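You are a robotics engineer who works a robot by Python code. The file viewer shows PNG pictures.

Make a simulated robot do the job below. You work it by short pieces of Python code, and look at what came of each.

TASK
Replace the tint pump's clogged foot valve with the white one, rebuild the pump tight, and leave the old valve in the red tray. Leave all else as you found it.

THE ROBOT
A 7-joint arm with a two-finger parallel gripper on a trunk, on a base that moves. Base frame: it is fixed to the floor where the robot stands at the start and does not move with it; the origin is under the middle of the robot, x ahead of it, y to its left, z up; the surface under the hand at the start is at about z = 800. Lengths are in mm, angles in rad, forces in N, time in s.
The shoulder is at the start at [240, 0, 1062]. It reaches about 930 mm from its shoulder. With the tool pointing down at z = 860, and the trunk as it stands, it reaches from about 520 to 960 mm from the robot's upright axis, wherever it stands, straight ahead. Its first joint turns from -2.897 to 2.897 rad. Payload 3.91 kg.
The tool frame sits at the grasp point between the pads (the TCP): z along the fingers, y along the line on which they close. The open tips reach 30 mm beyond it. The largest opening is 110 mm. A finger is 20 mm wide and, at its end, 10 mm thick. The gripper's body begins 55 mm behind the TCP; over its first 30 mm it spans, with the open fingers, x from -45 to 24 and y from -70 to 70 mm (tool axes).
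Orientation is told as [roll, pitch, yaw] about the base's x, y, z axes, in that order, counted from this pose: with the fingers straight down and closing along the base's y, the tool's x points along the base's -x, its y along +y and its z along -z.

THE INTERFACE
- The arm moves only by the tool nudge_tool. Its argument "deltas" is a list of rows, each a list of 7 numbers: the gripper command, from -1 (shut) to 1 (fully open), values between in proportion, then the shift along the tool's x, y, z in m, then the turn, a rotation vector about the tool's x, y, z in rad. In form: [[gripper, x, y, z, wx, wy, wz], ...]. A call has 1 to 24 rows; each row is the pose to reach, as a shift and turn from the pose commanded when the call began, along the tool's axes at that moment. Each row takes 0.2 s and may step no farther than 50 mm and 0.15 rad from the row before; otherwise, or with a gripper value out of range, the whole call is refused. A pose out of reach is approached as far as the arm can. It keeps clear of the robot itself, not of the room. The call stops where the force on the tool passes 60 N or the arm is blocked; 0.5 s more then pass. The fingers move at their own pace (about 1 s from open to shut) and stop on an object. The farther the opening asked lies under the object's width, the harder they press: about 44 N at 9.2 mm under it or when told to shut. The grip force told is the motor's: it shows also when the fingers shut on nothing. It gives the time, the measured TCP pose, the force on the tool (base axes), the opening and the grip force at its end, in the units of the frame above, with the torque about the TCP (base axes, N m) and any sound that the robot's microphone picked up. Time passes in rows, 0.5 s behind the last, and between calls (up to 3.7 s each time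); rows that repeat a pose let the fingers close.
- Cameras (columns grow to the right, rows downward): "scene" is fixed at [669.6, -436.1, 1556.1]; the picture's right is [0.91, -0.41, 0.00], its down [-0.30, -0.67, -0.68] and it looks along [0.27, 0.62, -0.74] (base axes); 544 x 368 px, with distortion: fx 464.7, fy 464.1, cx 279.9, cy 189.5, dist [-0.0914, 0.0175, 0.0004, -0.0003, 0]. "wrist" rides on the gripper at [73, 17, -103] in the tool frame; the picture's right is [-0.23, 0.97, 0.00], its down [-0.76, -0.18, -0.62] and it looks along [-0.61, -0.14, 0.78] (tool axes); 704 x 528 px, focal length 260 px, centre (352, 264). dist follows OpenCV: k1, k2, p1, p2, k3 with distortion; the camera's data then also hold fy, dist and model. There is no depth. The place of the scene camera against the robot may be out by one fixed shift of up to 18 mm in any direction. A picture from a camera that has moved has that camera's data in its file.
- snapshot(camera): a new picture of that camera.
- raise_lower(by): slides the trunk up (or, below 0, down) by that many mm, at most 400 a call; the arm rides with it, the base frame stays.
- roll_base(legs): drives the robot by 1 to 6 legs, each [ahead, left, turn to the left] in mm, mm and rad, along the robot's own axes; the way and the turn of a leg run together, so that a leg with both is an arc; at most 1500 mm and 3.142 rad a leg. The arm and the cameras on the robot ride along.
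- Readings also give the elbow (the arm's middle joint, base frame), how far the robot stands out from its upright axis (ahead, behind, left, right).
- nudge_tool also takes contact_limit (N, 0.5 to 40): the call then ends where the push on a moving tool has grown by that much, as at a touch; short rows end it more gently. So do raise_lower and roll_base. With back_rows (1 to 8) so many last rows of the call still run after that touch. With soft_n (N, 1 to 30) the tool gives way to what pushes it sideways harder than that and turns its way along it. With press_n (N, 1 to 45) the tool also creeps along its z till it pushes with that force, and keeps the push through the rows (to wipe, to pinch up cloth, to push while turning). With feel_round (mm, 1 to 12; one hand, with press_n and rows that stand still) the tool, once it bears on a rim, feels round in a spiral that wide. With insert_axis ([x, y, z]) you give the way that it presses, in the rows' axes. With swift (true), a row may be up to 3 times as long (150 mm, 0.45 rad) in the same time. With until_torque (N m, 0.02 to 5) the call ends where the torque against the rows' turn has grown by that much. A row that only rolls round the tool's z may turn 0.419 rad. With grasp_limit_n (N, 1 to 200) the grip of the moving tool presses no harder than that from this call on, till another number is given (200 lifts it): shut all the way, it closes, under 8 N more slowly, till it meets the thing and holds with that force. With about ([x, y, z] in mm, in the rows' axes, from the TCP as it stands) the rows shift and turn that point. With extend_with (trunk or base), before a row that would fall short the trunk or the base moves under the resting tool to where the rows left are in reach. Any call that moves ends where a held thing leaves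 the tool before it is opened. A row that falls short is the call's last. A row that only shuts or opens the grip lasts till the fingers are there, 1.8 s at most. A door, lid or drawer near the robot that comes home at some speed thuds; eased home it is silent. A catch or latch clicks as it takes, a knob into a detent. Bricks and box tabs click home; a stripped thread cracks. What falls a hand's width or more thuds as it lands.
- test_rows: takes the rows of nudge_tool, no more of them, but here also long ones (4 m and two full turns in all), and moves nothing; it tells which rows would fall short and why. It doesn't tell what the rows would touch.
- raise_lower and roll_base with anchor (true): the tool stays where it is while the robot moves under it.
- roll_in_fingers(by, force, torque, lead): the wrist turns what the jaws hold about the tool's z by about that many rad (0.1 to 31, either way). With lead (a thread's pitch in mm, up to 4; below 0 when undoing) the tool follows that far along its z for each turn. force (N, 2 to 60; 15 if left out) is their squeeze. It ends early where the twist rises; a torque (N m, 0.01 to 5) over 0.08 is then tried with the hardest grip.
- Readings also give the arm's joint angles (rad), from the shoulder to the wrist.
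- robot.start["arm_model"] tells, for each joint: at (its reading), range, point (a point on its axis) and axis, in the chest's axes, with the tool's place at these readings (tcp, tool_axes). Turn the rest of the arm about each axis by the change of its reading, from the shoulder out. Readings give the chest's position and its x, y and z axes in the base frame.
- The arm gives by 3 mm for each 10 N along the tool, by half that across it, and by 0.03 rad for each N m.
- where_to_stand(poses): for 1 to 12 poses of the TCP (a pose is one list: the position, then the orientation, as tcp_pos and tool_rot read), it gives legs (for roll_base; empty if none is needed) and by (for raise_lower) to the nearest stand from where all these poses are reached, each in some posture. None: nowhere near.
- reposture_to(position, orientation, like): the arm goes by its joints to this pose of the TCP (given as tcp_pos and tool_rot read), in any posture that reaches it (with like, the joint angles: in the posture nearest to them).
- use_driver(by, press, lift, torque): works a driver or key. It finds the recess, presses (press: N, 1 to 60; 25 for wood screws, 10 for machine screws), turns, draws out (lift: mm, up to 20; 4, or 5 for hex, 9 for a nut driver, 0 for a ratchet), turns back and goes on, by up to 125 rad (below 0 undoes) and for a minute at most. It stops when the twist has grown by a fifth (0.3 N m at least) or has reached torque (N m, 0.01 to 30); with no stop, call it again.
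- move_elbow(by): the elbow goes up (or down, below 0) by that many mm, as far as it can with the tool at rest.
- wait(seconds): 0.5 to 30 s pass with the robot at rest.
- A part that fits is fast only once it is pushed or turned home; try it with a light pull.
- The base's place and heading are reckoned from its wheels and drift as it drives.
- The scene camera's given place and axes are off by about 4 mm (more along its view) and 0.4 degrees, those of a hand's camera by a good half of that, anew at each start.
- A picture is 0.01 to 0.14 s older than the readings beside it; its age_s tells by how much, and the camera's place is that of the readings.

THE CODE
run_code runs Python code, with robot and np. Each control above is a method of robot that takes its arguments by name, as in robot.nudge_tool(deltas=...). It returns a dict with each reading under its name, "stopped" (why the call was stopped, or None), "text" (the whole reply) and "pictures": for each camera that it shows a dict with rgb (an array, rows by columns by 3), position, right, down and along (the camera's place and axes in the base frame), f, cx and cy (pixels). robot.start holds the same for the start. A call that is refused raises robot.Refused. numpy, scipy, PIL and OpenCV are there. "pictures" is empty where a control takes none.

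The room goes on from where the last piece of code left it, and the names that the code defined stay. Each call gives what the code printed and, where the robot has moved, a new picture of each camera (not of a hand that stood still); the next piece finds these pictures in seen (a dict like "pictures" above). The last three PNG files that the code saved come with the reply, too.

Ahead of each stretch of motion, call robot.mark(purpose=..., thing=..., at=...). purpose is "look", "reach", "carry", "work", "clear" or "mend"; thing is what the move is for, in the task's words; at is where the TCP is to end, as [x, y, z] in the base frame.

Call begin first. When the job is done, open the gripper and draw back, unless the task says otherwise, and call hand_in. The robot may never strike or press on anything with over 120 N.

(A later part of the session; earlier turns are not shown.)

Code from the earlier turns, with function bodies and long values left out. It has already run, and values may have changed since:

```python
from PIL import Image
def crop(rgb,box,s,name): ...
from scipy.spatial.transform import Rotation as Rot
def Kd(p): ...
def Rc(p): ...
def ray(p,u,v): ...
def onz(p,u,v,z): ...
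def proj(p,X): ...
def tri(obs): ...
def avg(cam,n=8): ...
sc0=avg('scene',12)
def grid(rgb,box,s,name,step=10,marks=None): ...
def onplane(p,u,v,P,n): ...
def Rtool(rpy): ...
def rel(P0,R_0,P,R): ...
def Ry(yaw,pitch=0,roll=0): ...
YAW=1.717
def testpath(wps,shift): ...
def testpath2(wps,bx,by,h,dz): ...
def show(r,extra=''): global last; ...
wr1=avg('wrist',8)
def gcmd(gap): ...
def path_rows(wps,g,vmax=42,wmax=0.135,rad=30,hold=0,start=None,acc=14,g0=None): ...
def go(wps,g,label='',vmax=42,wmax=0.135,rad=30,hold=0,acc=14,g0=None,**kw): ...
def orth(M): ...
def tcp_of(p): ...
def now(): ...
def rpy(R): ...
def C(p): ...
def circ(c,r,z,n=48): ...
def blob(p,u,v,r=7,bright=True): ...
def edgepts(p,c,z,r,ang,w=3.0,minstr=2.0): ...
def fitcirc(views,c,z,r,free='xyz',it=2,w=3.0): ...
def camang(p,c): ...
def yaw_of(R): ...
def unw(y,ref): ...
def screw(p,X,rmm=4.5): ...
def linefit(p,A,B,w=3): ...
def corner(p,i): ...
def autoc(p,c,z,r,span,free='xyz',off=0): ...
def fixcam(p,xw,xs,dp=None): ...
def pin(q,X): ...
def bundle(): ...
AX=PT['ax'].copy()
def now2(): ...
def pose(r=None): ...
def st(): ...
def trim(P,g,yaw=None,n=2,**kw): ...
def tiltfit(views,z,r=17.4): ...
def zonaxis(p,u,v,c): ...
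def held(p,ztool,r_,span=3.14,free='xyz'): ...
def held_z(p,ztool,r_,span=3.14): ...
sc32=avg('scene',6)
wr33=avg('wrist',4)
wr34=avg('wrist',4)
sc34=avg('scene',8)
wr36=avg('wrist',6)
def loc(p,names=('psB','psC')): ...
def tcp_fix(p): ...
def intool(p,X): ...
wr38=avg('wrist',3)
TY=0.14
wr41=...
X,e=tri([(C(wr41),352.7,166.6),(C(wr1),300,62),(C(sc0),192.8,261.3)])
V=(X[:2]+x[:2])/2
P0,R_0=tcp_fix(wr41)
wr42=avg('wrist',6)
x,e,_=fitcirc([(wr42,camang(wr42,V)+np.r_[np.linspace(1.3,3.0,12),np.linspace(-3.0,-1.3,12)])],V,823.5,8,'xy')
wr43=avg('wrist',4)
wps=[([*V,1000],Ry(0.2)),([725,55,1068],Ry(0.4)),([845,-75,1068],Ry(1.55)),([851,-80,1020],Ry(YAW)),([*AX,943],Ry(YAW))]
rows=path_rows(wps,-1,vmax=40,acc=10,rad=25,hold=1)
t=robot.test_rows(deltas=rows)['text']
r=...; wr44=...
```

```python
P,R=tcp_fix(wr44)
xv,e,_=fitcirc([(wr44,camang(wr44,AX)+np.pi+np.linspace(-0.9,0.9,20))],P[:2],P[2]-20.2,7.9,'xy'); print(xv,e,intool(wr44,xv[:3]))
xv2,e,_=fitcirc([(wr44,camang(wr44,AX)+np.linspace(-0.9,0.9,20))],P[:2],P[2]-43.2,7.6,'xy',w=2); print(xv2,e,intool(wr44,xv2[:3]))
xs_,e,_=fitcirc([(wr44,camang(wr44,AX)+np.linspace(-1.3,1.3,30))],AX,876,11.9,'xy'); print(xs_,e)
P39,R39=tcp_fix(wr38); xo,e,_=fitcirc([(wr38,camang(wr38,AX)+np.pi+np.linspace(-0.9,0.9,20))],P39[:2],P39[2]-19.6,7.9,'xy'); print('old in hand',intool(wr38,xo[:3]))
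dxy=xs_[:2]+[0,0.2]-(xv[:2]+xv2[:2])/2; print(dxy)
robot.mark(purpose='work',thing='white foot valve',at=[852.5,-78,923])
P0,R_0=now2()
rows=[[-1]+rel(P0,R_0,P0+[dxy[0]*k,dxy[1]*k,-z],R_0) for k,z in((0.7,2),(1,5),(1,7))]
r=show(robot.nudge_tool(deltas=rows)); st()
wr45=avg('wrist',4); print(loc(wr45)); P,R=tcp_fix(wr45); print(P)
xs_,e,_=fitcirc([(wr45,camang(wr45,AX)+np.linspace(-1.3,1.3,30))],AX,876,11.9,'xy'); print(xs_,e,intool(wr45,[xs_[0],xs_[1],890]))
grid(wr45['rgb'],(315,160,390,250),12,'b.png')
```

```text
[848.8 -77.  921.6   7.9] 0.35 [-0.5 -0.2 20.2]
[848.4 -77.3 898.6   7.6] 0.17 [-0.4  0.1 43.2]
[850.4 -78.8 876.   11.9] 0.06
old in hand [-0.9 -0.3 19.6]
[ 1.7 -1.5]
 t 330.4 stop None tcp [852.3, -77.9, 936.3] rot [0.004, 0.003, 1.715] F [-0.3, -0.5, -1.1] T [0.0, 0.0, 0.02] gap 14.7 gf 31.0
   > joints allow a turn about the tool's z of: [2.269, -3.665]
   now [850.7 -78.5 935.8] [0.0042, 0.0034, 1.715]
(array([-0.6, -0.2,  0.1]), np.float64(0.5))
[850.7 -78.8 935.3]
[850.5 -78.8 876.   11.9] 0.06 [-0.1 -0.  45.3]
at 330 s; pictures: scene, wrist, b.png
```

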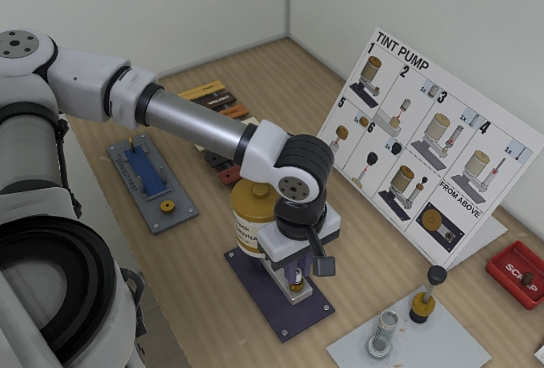

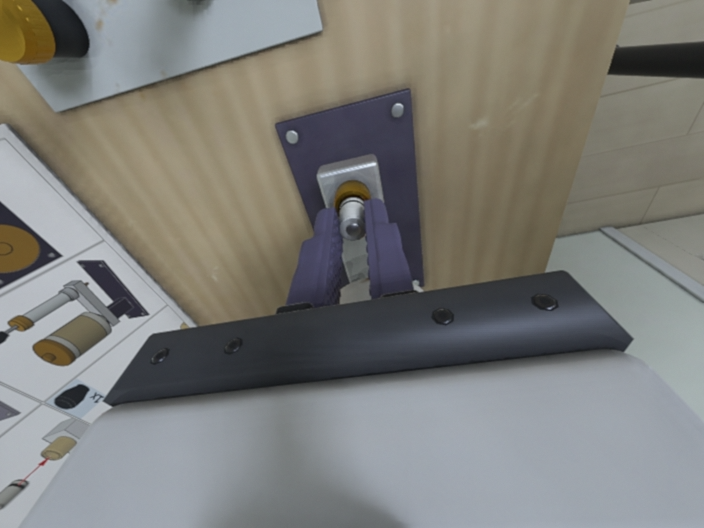

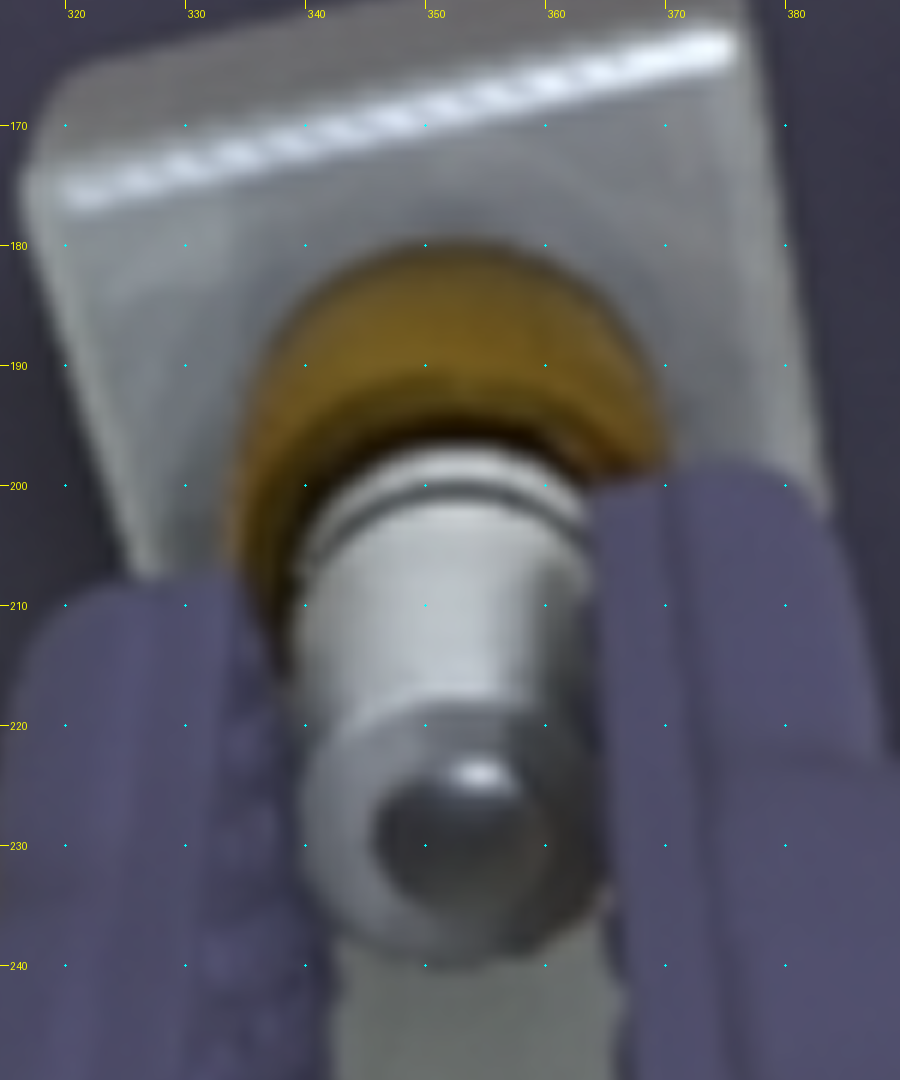

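```python
r=show(robot.nudge_tool(deltas=[[-1,0,0,0,0,0,0]]*8,press_n=20,feel_round=2,grasp_limit_n=200)); st()
wr46=avg('wrist',4); print(loc(wr46)); P,R=tcp_fix(wr46); print(P)
print(fitcirc([(wr46,camang(wr46,AX)+np.pi+np.linspace(-0.9,0.9,20))],[850.6,-78.5],903,7.9,'z')[:2])
ims=[]
for p in (wr38,wr46):
    grid(p['rgb'],(325,175,380,250),12,'b.png'); ims.append(np.array(Image.open('b.png')))
Image.fromarray(np.hstack(ims)).save('b.png')
```

```text
t 347.6 stop stopped in row 8: it sank and bears again, or is held from two sides; the commanded pose is now the measured one tcp [854.2, -79.1, 923.3] rot [0.018, -0.015, 1.745] F [-2.4, -0.8, 3.5] T [0.0, 0.08, 0.0] gap 14.7 gf 30.7
   > mean force: [-0.05, 0.03, 7.75]
   > joints allow a turn about the tool's z of: [2.269, -3.665]
   > the tool went since the first touch: [0.9, 0.0, -0.4]
   > stopped in row 8: it sank and bears again, or is held from two sides; the commanded pose is now the measured one
   now [852.  -78.9 923.2] [0.0175, -0.0159, 1.7463]
(array([-0.4, -0.9, -0.5]), np.float64(0.6))
[851.7 -79.1 922.7]
(array([850.6, -78.5, 902.9,   7.9]), 0.61)
at 348 s; pictures: scene, wrist, b.png
```

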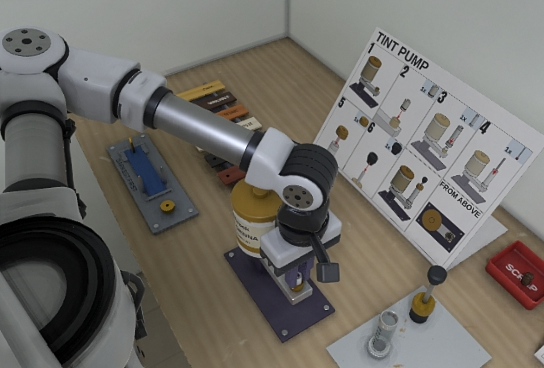

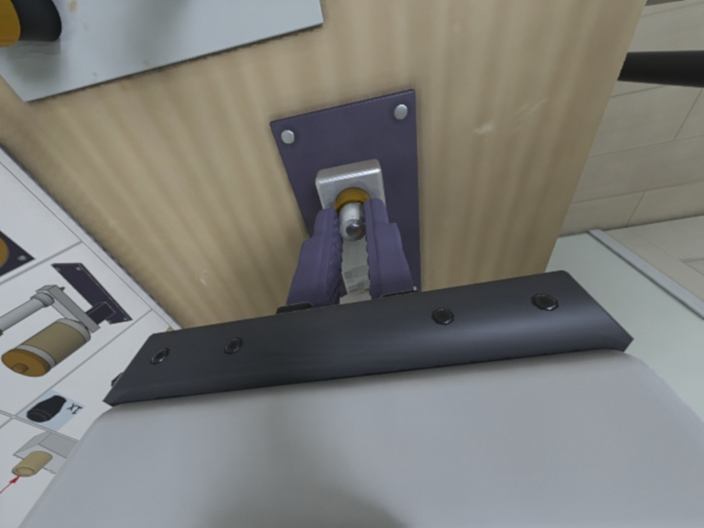

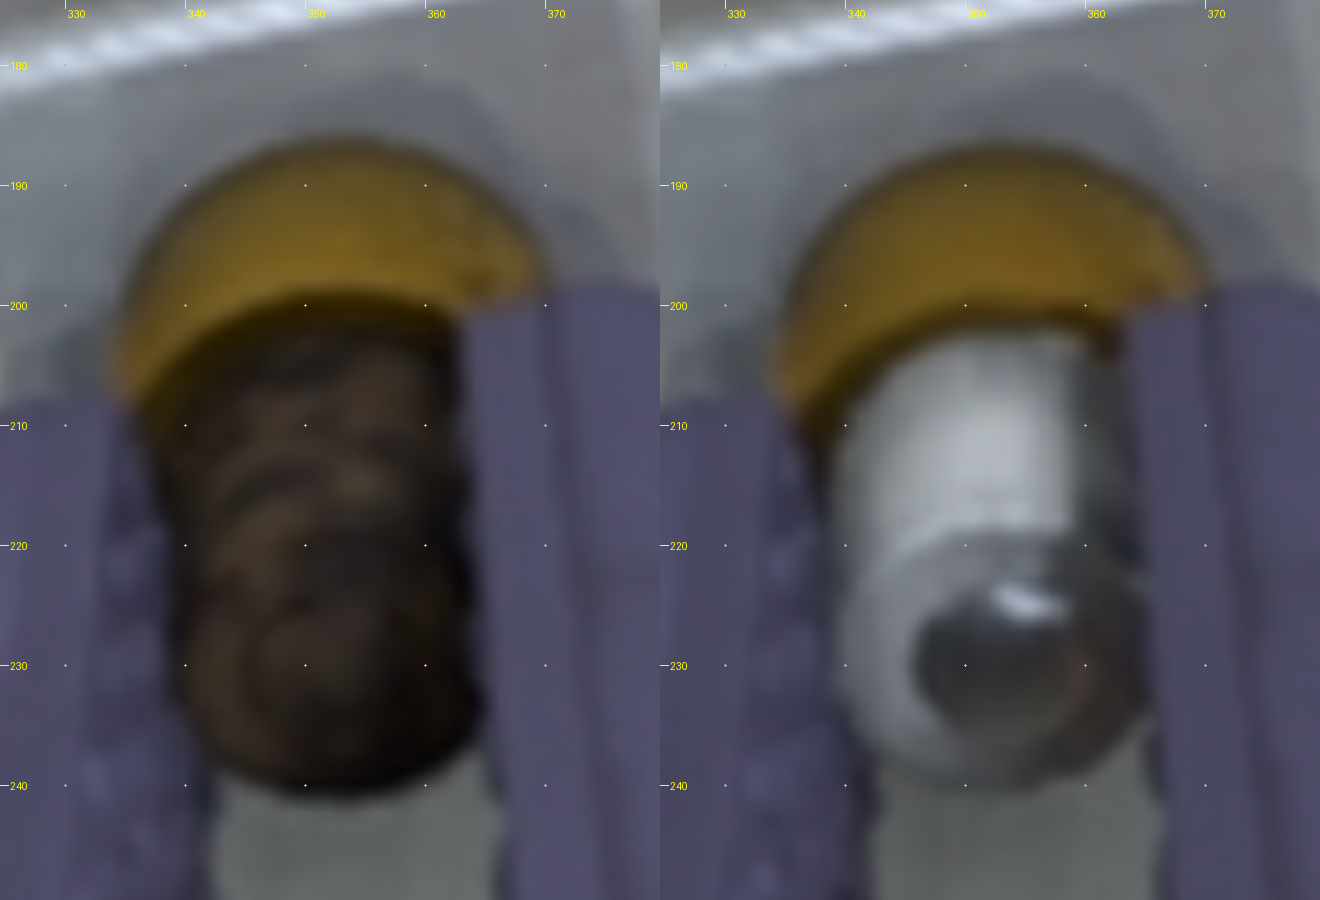

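```python
robot.mark(purpose='clear',thing='white foot valve',at=[853,-79,965])
P0,R_0=now2()
rows=[[gcmd(27),0,0,0,0,0,0]]+path_rows([([851,-79,965],Ry(YAW))],gcmd(36),vmax=22,acc=9,start=(P0,R_0),g0=gcmd(27))
r=show(robot.nudge_tool(deltas=rows)); st()
wr47=avg('wrist',4); print(loc(wr47)); print(fitcirc([(wr47,camang(wr47,AX)+np.pi+np.linspace(-1.3,1.3,20))],[850.6,-78.5],903,7.9,'z')[:2],fitcirc([(wr47,camang(wr47,AX)+np.pi+np.linspace(-1.3,1.3,20))],[850.6,-78.5],903,7.9,'xy')[:2])
robot.mark(purpose='reach',thing='pump barrel',at=[943,-206,955])
r=go([([870,-120,985],Ry(YAW)),([941,-206,985],Ry(YAW)),([941,-206,956],Ry(YAW))],gcmd(40),vmax=34,acc=11,rad=20,hold=1); st()
wr48=avg('wrist',4); sc48=avg('scene',8)
ims=[]
for p in (wr36,wr47):
    u,v=proj(C(p),[*AX,890])[0]; grid(p['rgb'],(int(u)-25,int(v)-30,int(u)+25,int(v)+30),12,'b.png'); ims.append(np.array(Image.open('b.png')))
Image.fromarray(np.hstack(ims)).save('b.png')
P,R=tcp_of(wr48)
x1,e,_=fitcirc([(wr48,camang(wr48,P)+np.linspace(-3.1,3.1,40))],[941,-206],916,11.5,'xy',w=2.5); print(x1,e,intool(wr48,x1[:3]))
x2,e,_=fitcirc([(wr48,camang(wr48,P)+np.linspace(-1.3,1.3,30))],[941,-206],803,17.5,'xyr',w=2.5); print(x2,e,intool(wr48,x2[:3]))
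grid(wr48['rgb'],(315,125,390,240),10,'a.png',marks=proj(C(wr48),np.vstack([circ(x1,11.5,916,24),circ(x2,x2[3],803,24)])))
```

```text
t 349.6 stop None tcp [854.1, -79.2, 963.4] rot [0.001, -0.005, 1.719] F [0.2, 0.6, -0.2] T [-0.03, 0.02, 0.0] gap 35.4 gf 0.0
   > joints allow a turn about the tool's z of: [2.269, -3.665]
   now [851.6 -79.5 964. ] [0.0008, -0.0059, 1.7205]
(array([ 0.1, -0.5, -0.5]), np.float64(1.0))
(array([850.6, -78.5, 904.4,   7.9]), 0.16) (array([850.8, -77.8, 903. ,   7.9]), 0.16)
 t 351.6 stop None tcp [942.5, -205.2, 958.3] rot [-0.002, 0.007, 1.71] F [0.2, -0.9, 0.0] T [0.01, 0.02, 0.02] gap 39.7 gf 0.2
   > joints allow a turn about the tool's z of: [2.618, -3.316]
   now [ 940.7 -206.1  957.6] [-0.003, 0.0063, 1.7115]
[ 941.1 -206.1  916.    11.5] 0.72 [-0.5  0.1 40.9]
[ 941.5 -203.7  803.    18.4] 0.12 [ -3.5  -0.2 153.8]
at 352 s; pictures: scene, wrist, b.png, a.png
```

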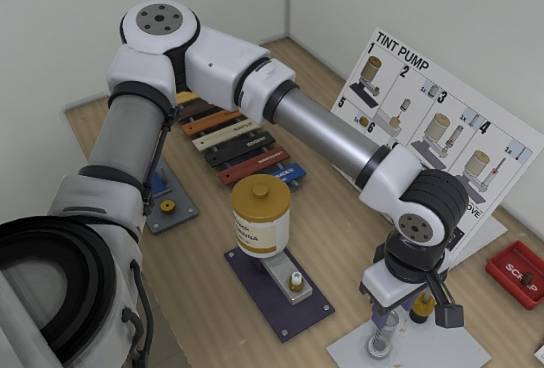

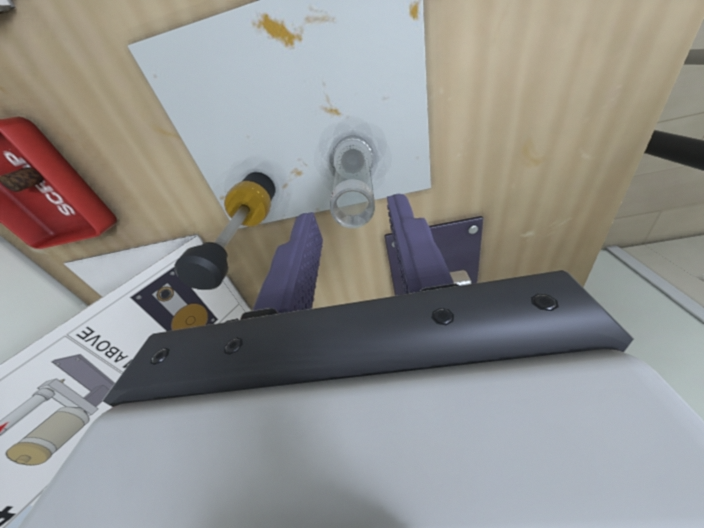

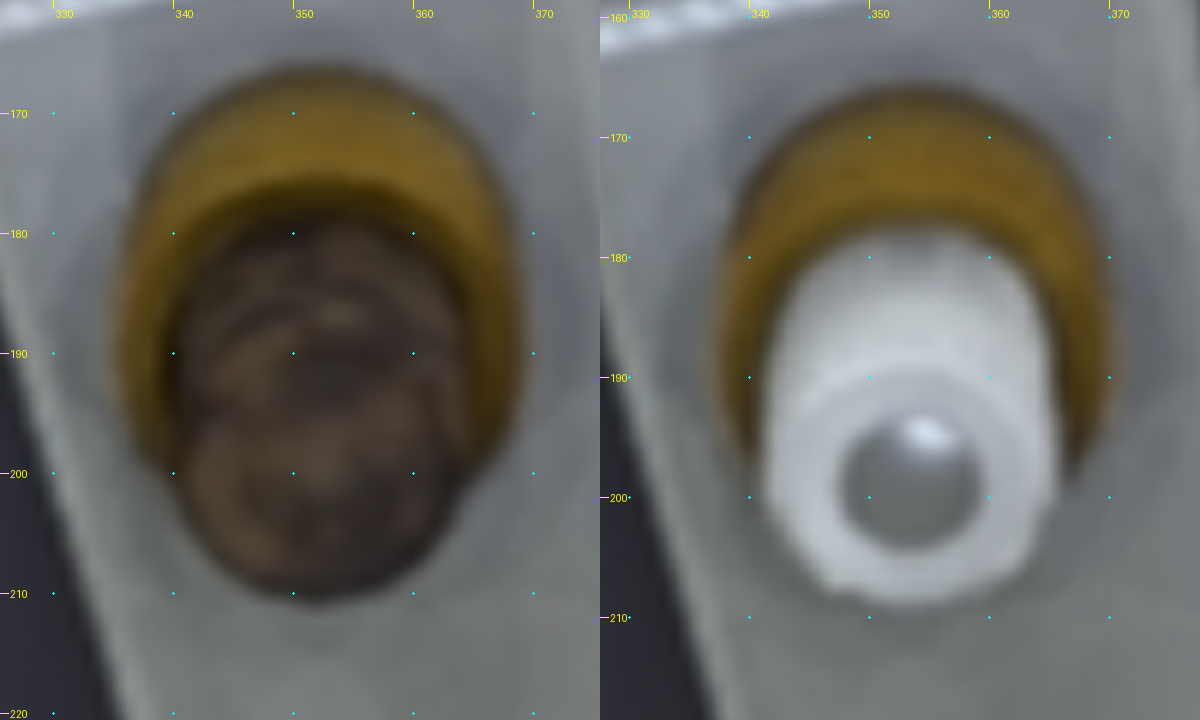

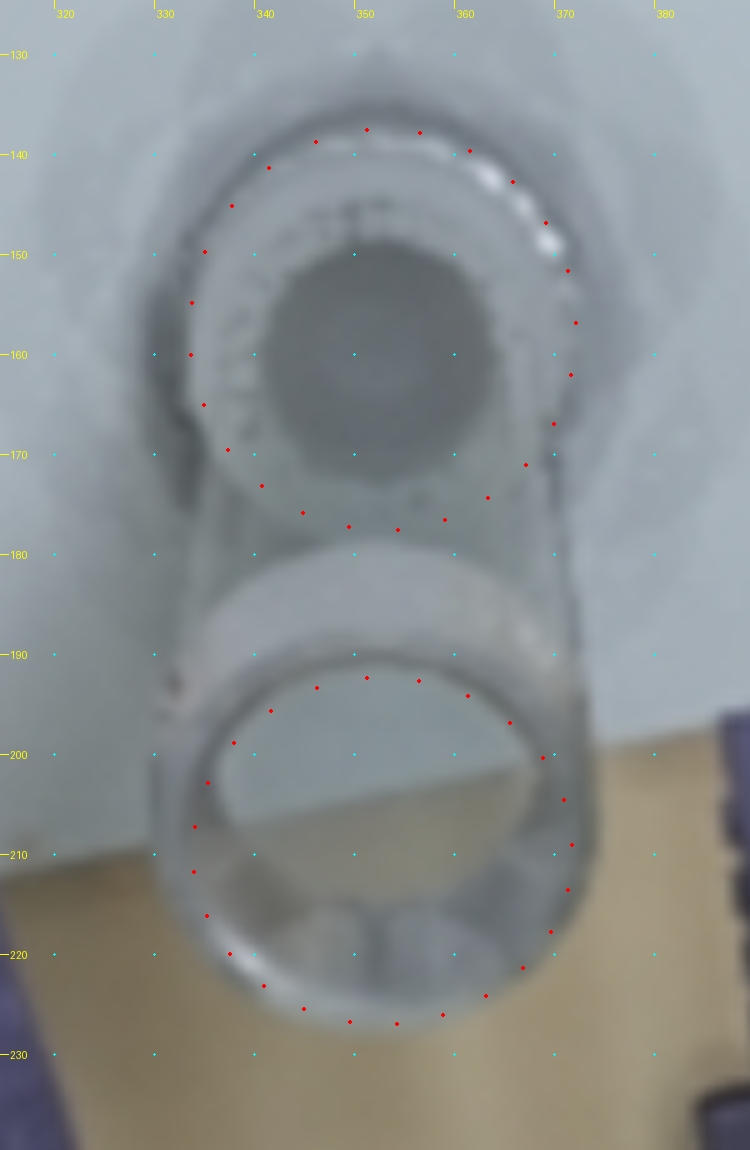

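```python
P0,R_0=now2()
rows=path_rows([([941.2,-206.2,914.5],Ry(1.72))],gcmd(35),vmax=18,acc=9,start=(P0,R_0),hold=1,g0=gcmd(40)); rows.append([-1]+rows[-1][1:])
r=show(robot.nudge_tool(deltas=rows,grasp_limit_n=30)); st()
robot.mark(purpose='carry',thing='pump barrel',at=[853,-77,1028])
r=go([([941,-206,1000],Ry(YAW)),([900,-150,1045],Ry(YAW)),([*AX,1045],Ry(YAW)),([*AX,1026],Ry(YAW))],-1,vmax=32,acc=9,rad=18,hold=2); st()
wr49=avg('wrist',6); sc49=avg('scene',10); print(loc(wr49),tcp_fix(wr49)[0]); print(loc(wr34),tcp_fix(wr34)[0],loc(wr33),tcp_fix(wr33)[0])
ims=[]
for p in (wr34,wr49):
    grid(p['rgb'],(318,120,388,280),8,'b.png'); ims.append(np.array(Image.open('b.png')))
Image.fromarray(np.hstack(ims)).save('b.png')
ims=[]
for p in (sc34,sc49):
    grid(p['rgb'],(278,245,315,300),14,'a.png'); ims.append(np.array(Image.open('a.png')))
Image.fromarray(np.hstack(ims)).save('a.png')
```

```text
t 354.3 stop None tcp [942.8, -204.7, 914.1] rot [0.005, 0.001, 1.721] F [-0.2, -0.1, -0.4] T [-0.01, 0.03, 0.0] gap 27.6 gf 25.8
   > mean force: [0.14, 0.12, 0.0]
   > joints allow a turn about the tool's z of: [2.618, -3.316]
   now [ 940.4 -205.   914. ] [0.0044, 0.0009, 1.7205]
 t 357.3 stop None tcp [852.4, -77.7, 1026.0] rot [-0.003, -0.001, 1.719] F [-0.9, -0.4, -0.3] T [0.0, -0.04, 0.0] gap 27.6 gf 26.6
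   > mean force: [-0.1, 0.08, -0.67]
   > joints allow a turn about the tool's z of: [2.269, -1.571]
   now [ 850.5  -78.  1025.1] [-0.0027, -0.002, 1.7196]
(array([-0.7, -1. , -0. ]), np.float64(1.0)) [ 850.   -78.6 1024.3]
(array([-0.5, -0.2,  0. ]), np.float64(0.8)) [ 851.6  -77.9 1035. ] (array([ 0.5, -0.2, -0.1]), np.float64(0.4)) [851.3 -77.9 994.9]
at 357 s; pictures: scene, wrist, b.png, a.png
```

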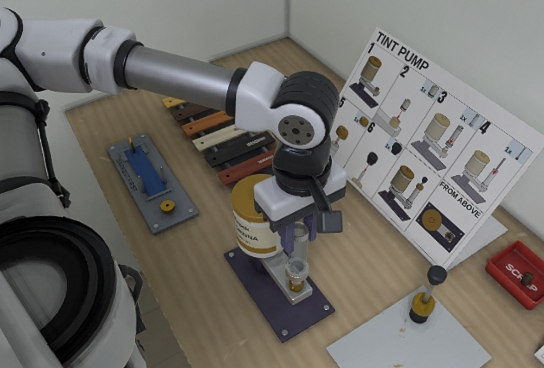

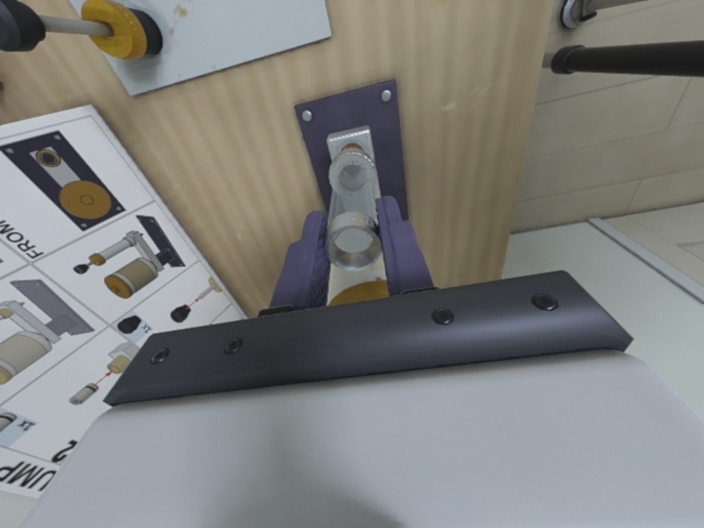

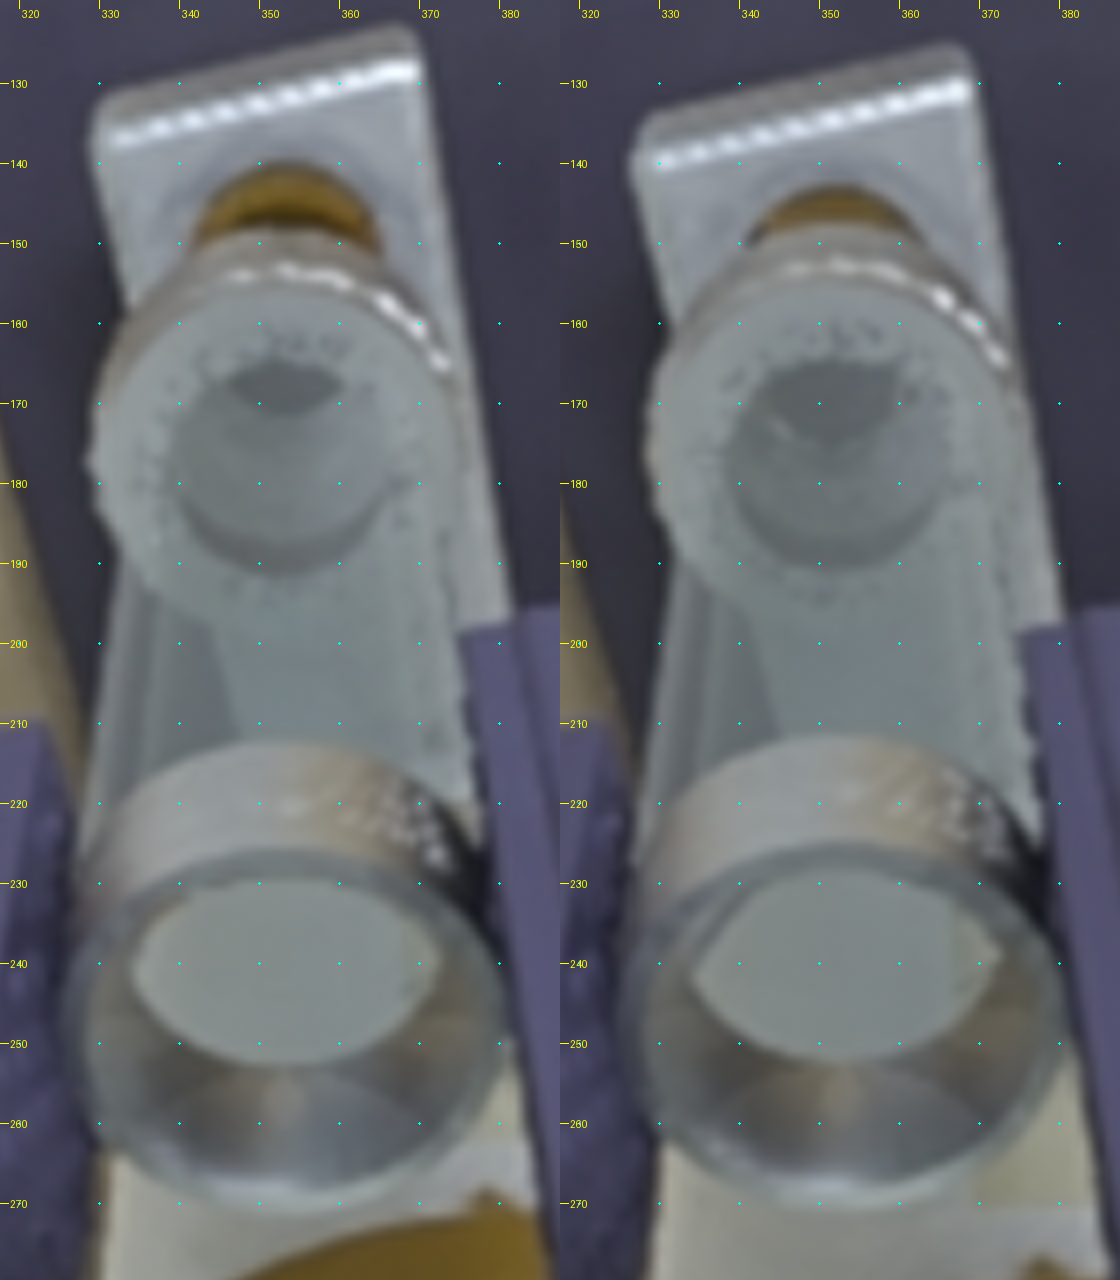

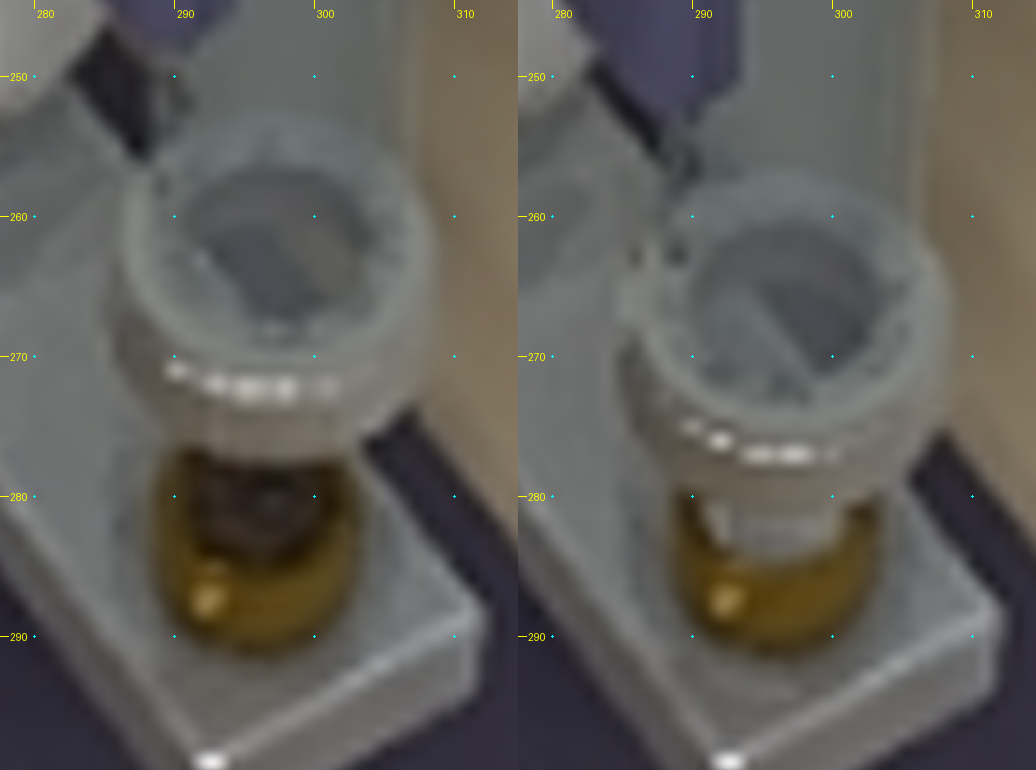

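```python
robot.mark(purpose='carry',thing='pump barrel',at=[853,-77,992])
P0,R_0=tcp_fix(wr49)
rows=[]
for k,z in ((0.5,1020),(1,1014),(1,1008),(1,1004),(1,1001),(1,998),(1,995.5),(1,993.5),(1,992),(1,991)):
    Rk=R_0@Rot.from_rotvec(k*Rot.from_matrix(R_0.T@Ry(1.7196)).as_rotvec()).as_matrix()
    rows.append([-1]+rel(P0,R_0,[P0[0]+k*(850.6-P0[0]),P0[1]+k*(-77.8-P0[1]),z],Rk))
r=show(robot.nudge_tool(deltas=rows,contact_limit=4)); st()
wr50=avg('wrist',4); sc50=avg('scene',8); print(loc(wr50),tcp_fix(wr50)[0])
ims=[]
for p in (sc32,sc50):
    grid(p['rgb'],(278,245,315,300),14,'a.png'); ims.append(np.array(Image.open('a.png')))
Image.fromarray(np.hstack(ims)).save('a.png')
```

```text
t 359.6 stop None tcp [852.9, -77.2, 993.4] rot [-0.001, -0.001, 1.719] F [0.2, 0.4, -1.4] T [-0.03, 0.04, -0.01] gap 27.6 gf 26.8
   > joints allow a turn about the tool's z of: [2.269, -2.967]
   now [851.2 -77.6 993.7] [-0.0004, -0.0013, 1.7187]
(array([-0.6, -0.5, -0.3]), np.float64(1.0)) [851.1 -77.9 993.7]
at 360 s; pictures: scene, wrist, a.png
```

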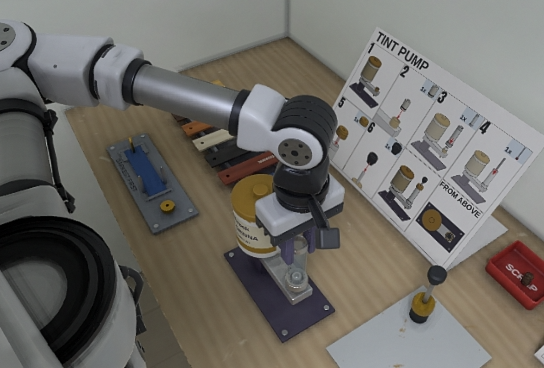

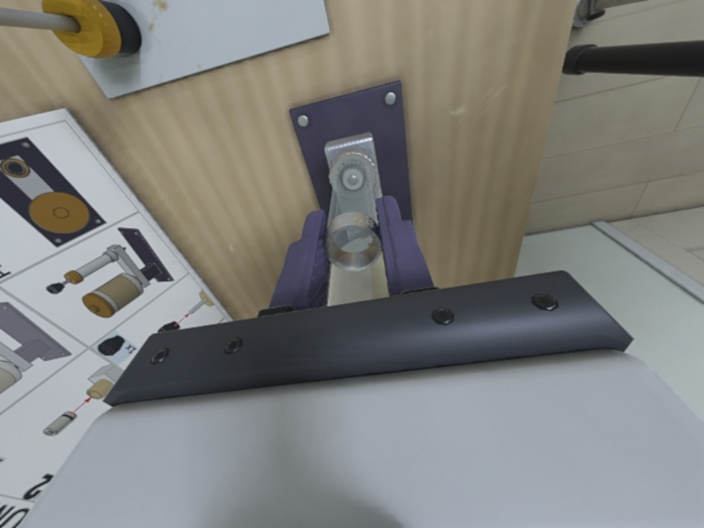

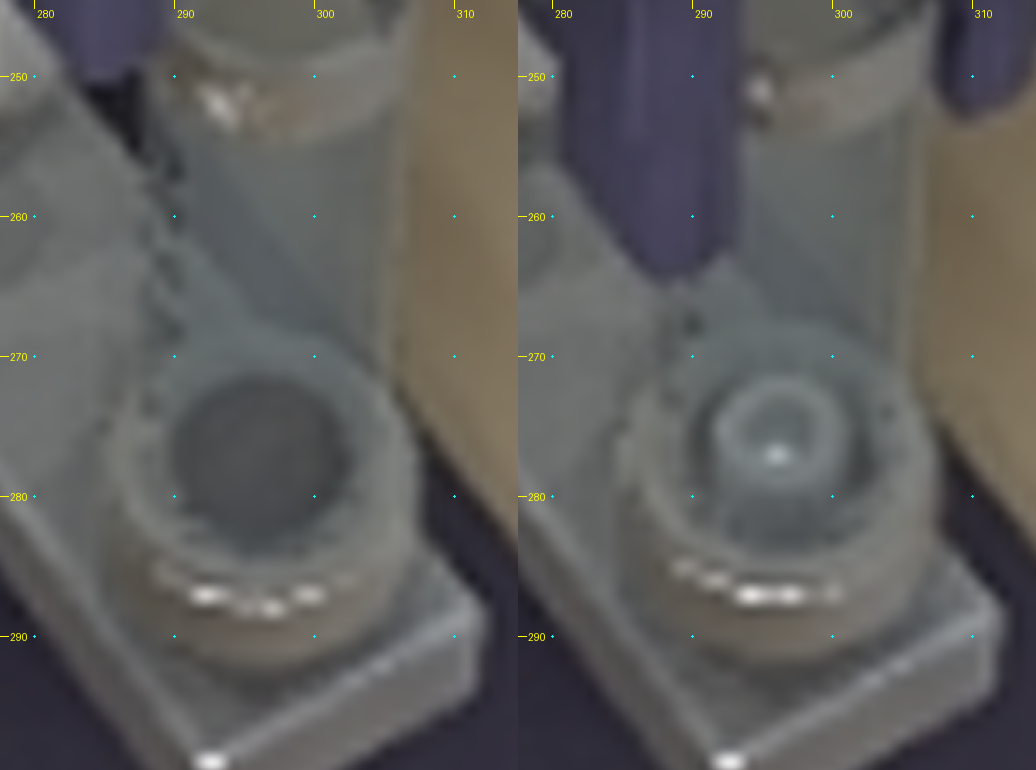

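```python
robot.mark(purpose='work',thing='pump barrel',at=[853,-77,987])
r=show(robot.nudge_tool(deltas=[[-1,0,0,z/1000,0,0,0] for z in (0.8,1.6,2.3,3.0)],contact_limit=2.5)); st()
r=show(robot.roll_in_fingers(by=24,force=20,torque=0.2,lead=1.5)); st(); print(r['joint angles'])
wr51=avg('wrist',4); sc51=avg('scene',8)
ims=[]
for p in (sc0,sc32,sc51):
    grid(p['rgb'],(278,235,315,300),12,'a.png'); ims.append(np.array(Image.open('a.png')))
Image.fromarray(np.hstack(ims)).save('a.png')
```

```text
t 360.7 stop stopped in row 3: the force on the tool changed by as much as was asked; the commanded pose now lies on the row's line, as far along as the tool got tcp [852.8, -77.2, 993.4] rot [-0.001, -0.001, 1.719] F [-0.4, -0.2, -0.1] T [-0.06, 0.02, 0.01] gap 27.6 gf 26.1
   > joints allow a turn about the tool's z of: [2.269, -2.967]
   > stopped in row 3: the force on the tool changed by as much as was asked; the commanded pose now lies on the row's line, as far along as the tool got
   now [851.2 -77.6 993.7] [-0.0006, -0.0012, 1.7187]
 t 426.4 stop None tcp [852.6, -76.5, 989.1] rot [0.0, 0.011, -0.215] F [-0.8, -0.4, -0.5] T [-0.04, -0.03, 0.04] gap 42.6 gf 0.1
   > mean force: [0.26, -0.15, 0.05]
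   > fingers rolled: 17.628
   > strokes: 8
   now [849.9 -77.1 988.5] [-0.0006, 0.0104, -0.2145]
[-1.316, 1.546, 1.471, 2.423, 1.506, 1.663, 2.608]
at 426 s; pictures: scene, wrist, a.png
```

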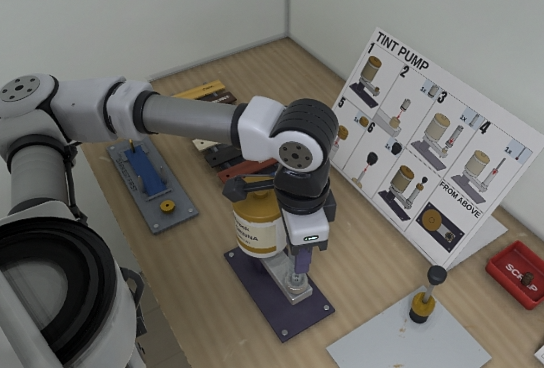

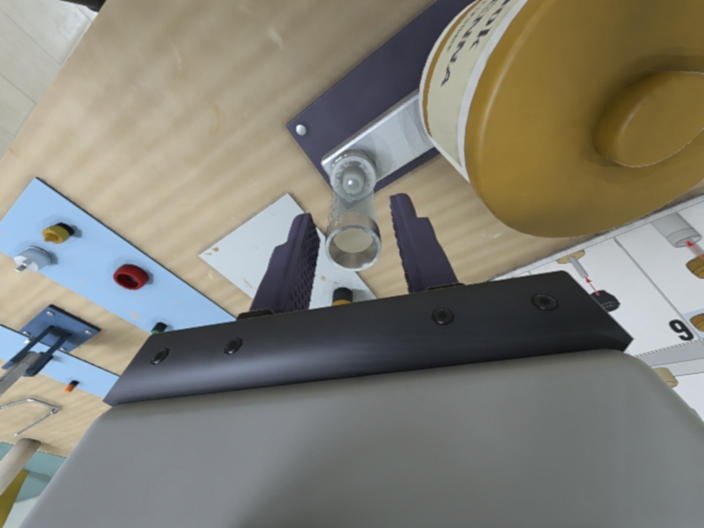

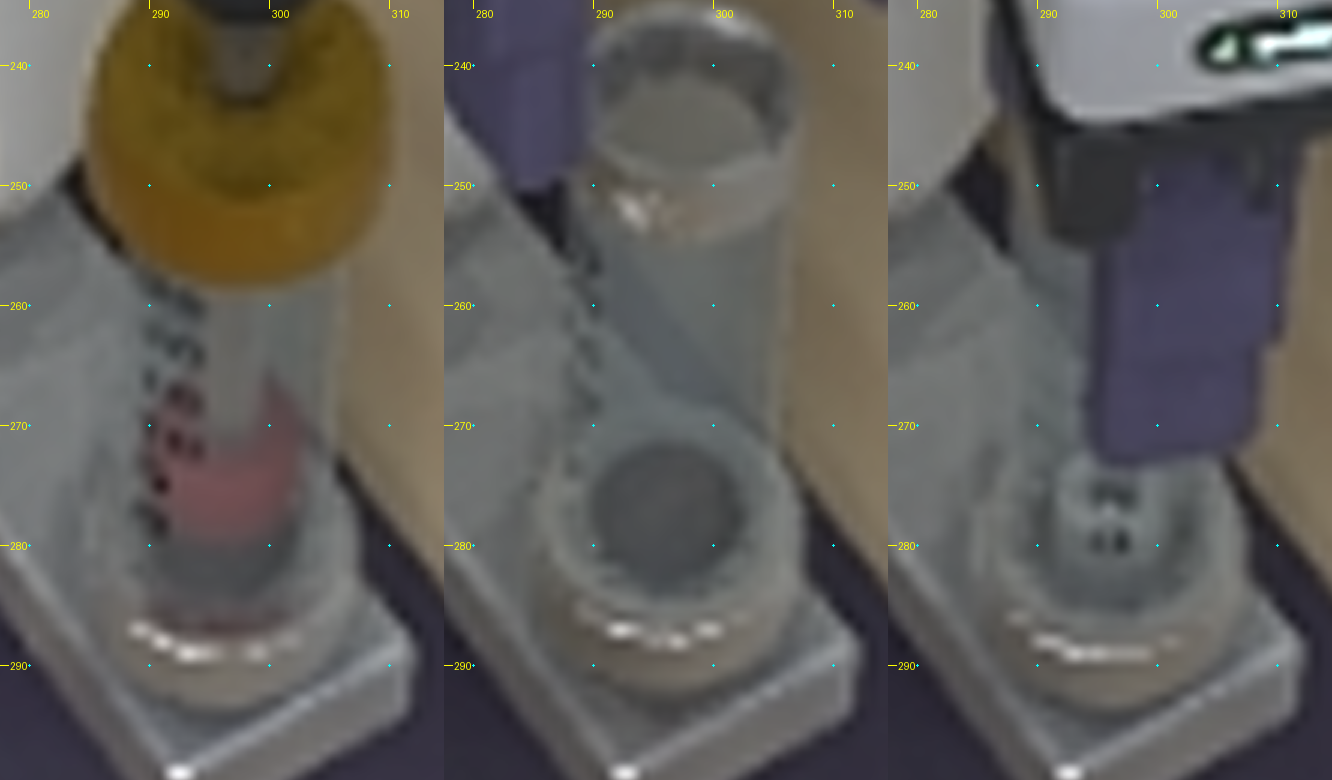

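```python
robot.mark(purpose='work',thing='pump barrel',at=[853,-77,988])
P0,R_0=now2()
rows=path_rows([([850.7,-77.9,988.5],Ry(1.9))],gcmd(36),wmax=0.145,acc=20,start=(P0,R_0),hold=0); print(len(rows))
r=show(robot.nudge_tool(deltas=rows)); st()
wr52=avg('wrist',3); print(loc(wr52),tcp_fix(wr52)[0],intool(wr52,[850.6,-77.9,985]))
```

```text
16
 t 429.9 stop None tcp [853.6, -79.2, 988.0] rot [-0.002, -0.006, 1.896] F [0.9, -0.7, -0.1] T [-0.02, 0.01, 0.01] gap 35.8 gf 0.1
   > joints allow a turn about the tool's z of: [2.443, -3.491]
   now [851.6 -79.  987.4] [-0.0022, -0.006, 1.8983]
(array([-0.7, -0.2,  0. ]), np.float64(1.7)) [851.1 -78.4 986.9] [-0.6  0.3  1.9]
at 430 s; pictures: scene, wrist
```

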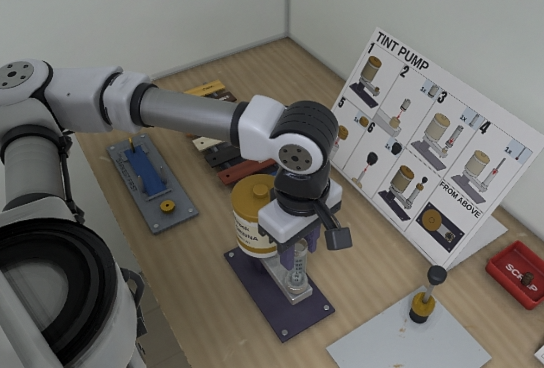

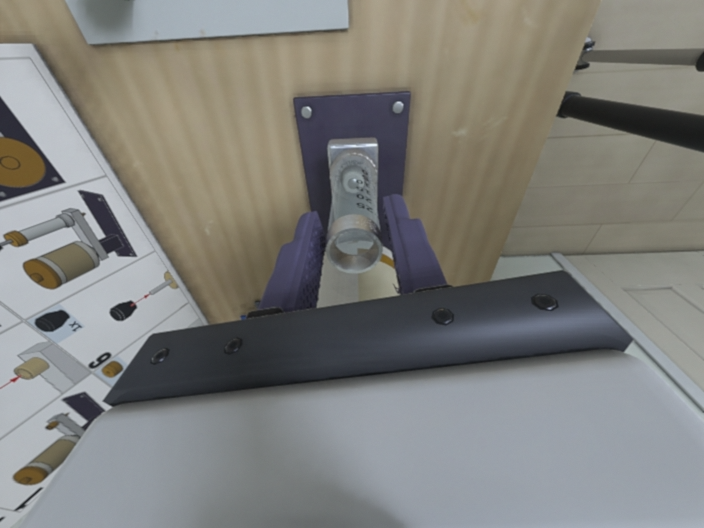

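```python
P0,R_0=tcp_fix(wr52); d=rel(P0,R_0,[850.6,-77.9,987],Ry(1.898))
r=show(robot.nudge_tool(deltas=[[gcmd(32)]+d,[-1]+d],grasp_limit_n=200)); st()
r=show(robot.nudge_tool(deltas=[[-1,0,0,0.08*k*0.0015/6.283,0,0,0.08*k] for k in range(1,25)],until_torque=0.2)); st()
sc53=avg('scene',8)
ims=[]
for p in (sc0,sc51,sc53):
    grid(p['rgb'],(278,235,315,300),12,'a.png'); ims.append(np.array(Image.open('a.png')))
Image.fromarray(np.hstack(ims)).save('a.png')
```

```text
t 431.0 stop None tcp [853.1, -77.2, 987.7] rot [-0.004, 0.004, 1.899] F [0.9, -0.1, -0.6] T [0.05, -0.07, 0.02] gap 27.4 gf 44.4
   > joints allow a turn about the tool's z of: [2.443, -3.491]
   now [851.  -77.9 987.5] [-0.0038, 0.0045, 1.9002]
 t 434.5 stop stopped in row 14: the torque grew by the amount asked; the commanded pose is now the measured one tcp [853.1, -77.3, 987.5] rot [-0.001, 0.005, 0.837] F [0.6, 0.9, -0.6] T [-0.01, -0.02, -0.23] gap 27.4 gf 43.6
   > joints allow a turn about the tool's z of: [1.396, -4.538]
   > stopped in row 14: the torque grew by the amount asked; the commanded pose is now the measured one
   now [850.9 -77.5 987.2] [-0.0018, 0.0028, 0.8365]
at 434 s; pictures: scene, wrist, a.png
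```

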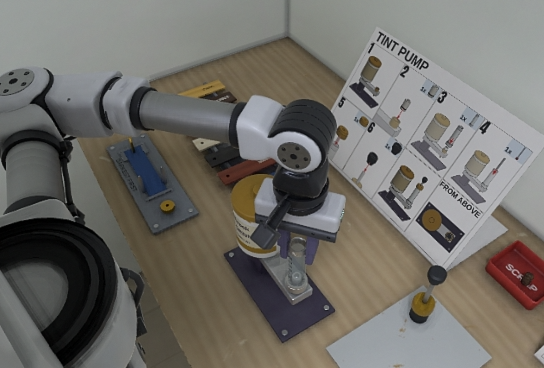

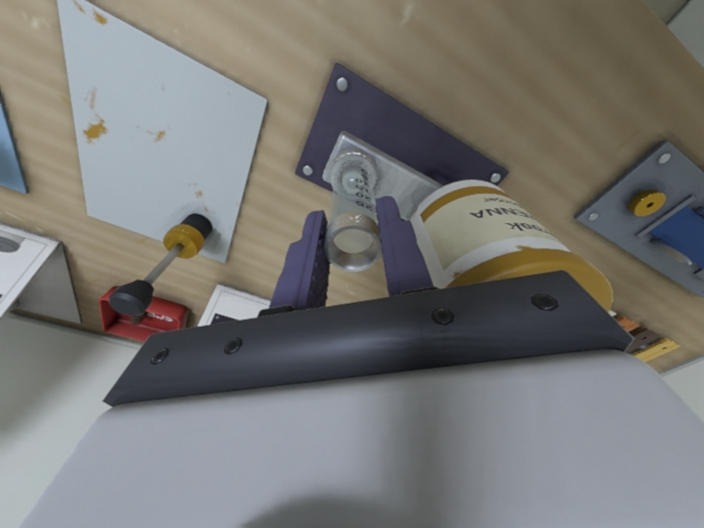

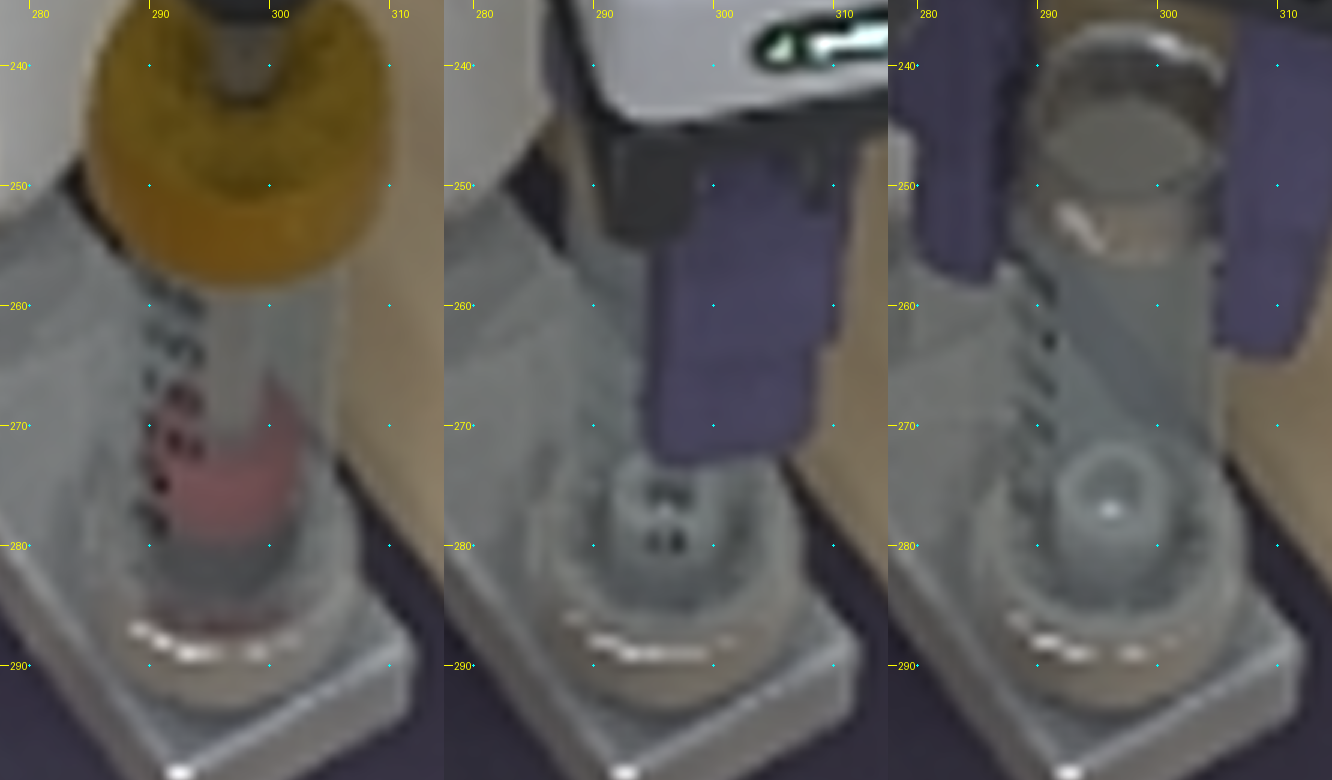

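```python
def snug(limit,step=0.04,n=8):
    for i in range(n):
        r=robot.nudge_tool(deltas=[[-1,0,0,0,0,0,step]]); globals()['last']=r
        print(r['tool_rot'][2],r['wrist_torque'],r['ft_force'],r['finger_gap'],r['stopped'],[l for l in r['text'].split('\n') if 'heard' in l])
        if -r['wrist_torque'][2]>limit or 'heard' in r['text']: break
snug(0.40,0.04,5)
```

```text
0.817 [-0.02, 0.01, 0.26] [-1.2, -0.5, -0.3] 27.4 None []
0.779 [0.0, -0.03, 0.28] [-1.9, -0.8, -3.3] 27.4 None []
0.735 [0.02, -0.02, 0.31] [-2.4, -0.3, -3.4] 27.4 None []
0.698 [0.03, -0.01, 0.3] [-1.6, -0.7, -3.0] 27.4 None []
0.661 [0.03, -0.01, 0.31] [-1.6, 0.1, -3.0] 27.4 None []
at 438 s; pictures: scene, wrist
```

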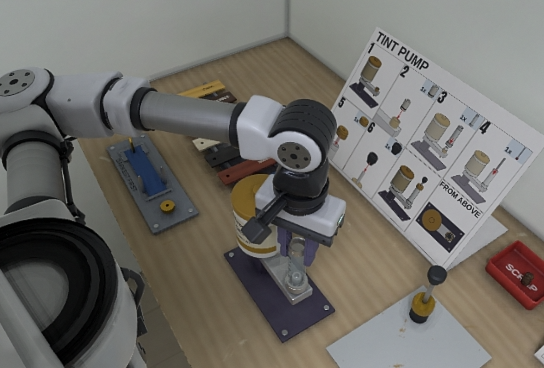

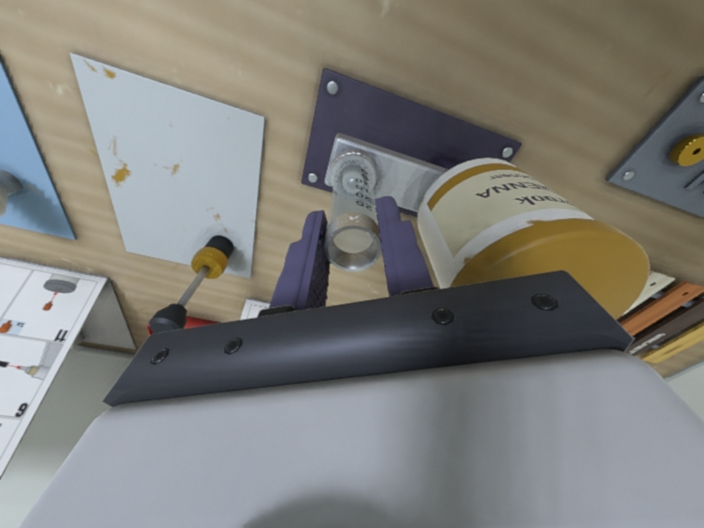

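```python
wr54=avg('wrist',8); sc54=avg('scene',8)
ims=[]
for p in (wr52,wr54):
    grid(p['rgb'],(325,145,385,230),11,'b.png',step=5); ims.append(np.array(Image.open('b.png')))
Image.fromarray(np.hstack(ims)).save('b.png')
ims=[]
for p in (sc0,sc53,sc54):
    grid(p['rgb'],(278,245,315,300),12,'a.png'); ims.append(np.array(Image.open('a.png')))
Image.fromarray(np.hstack(ims)).save('a.png')
```

```text
at 438 s; pictures: b.png, a.png
```

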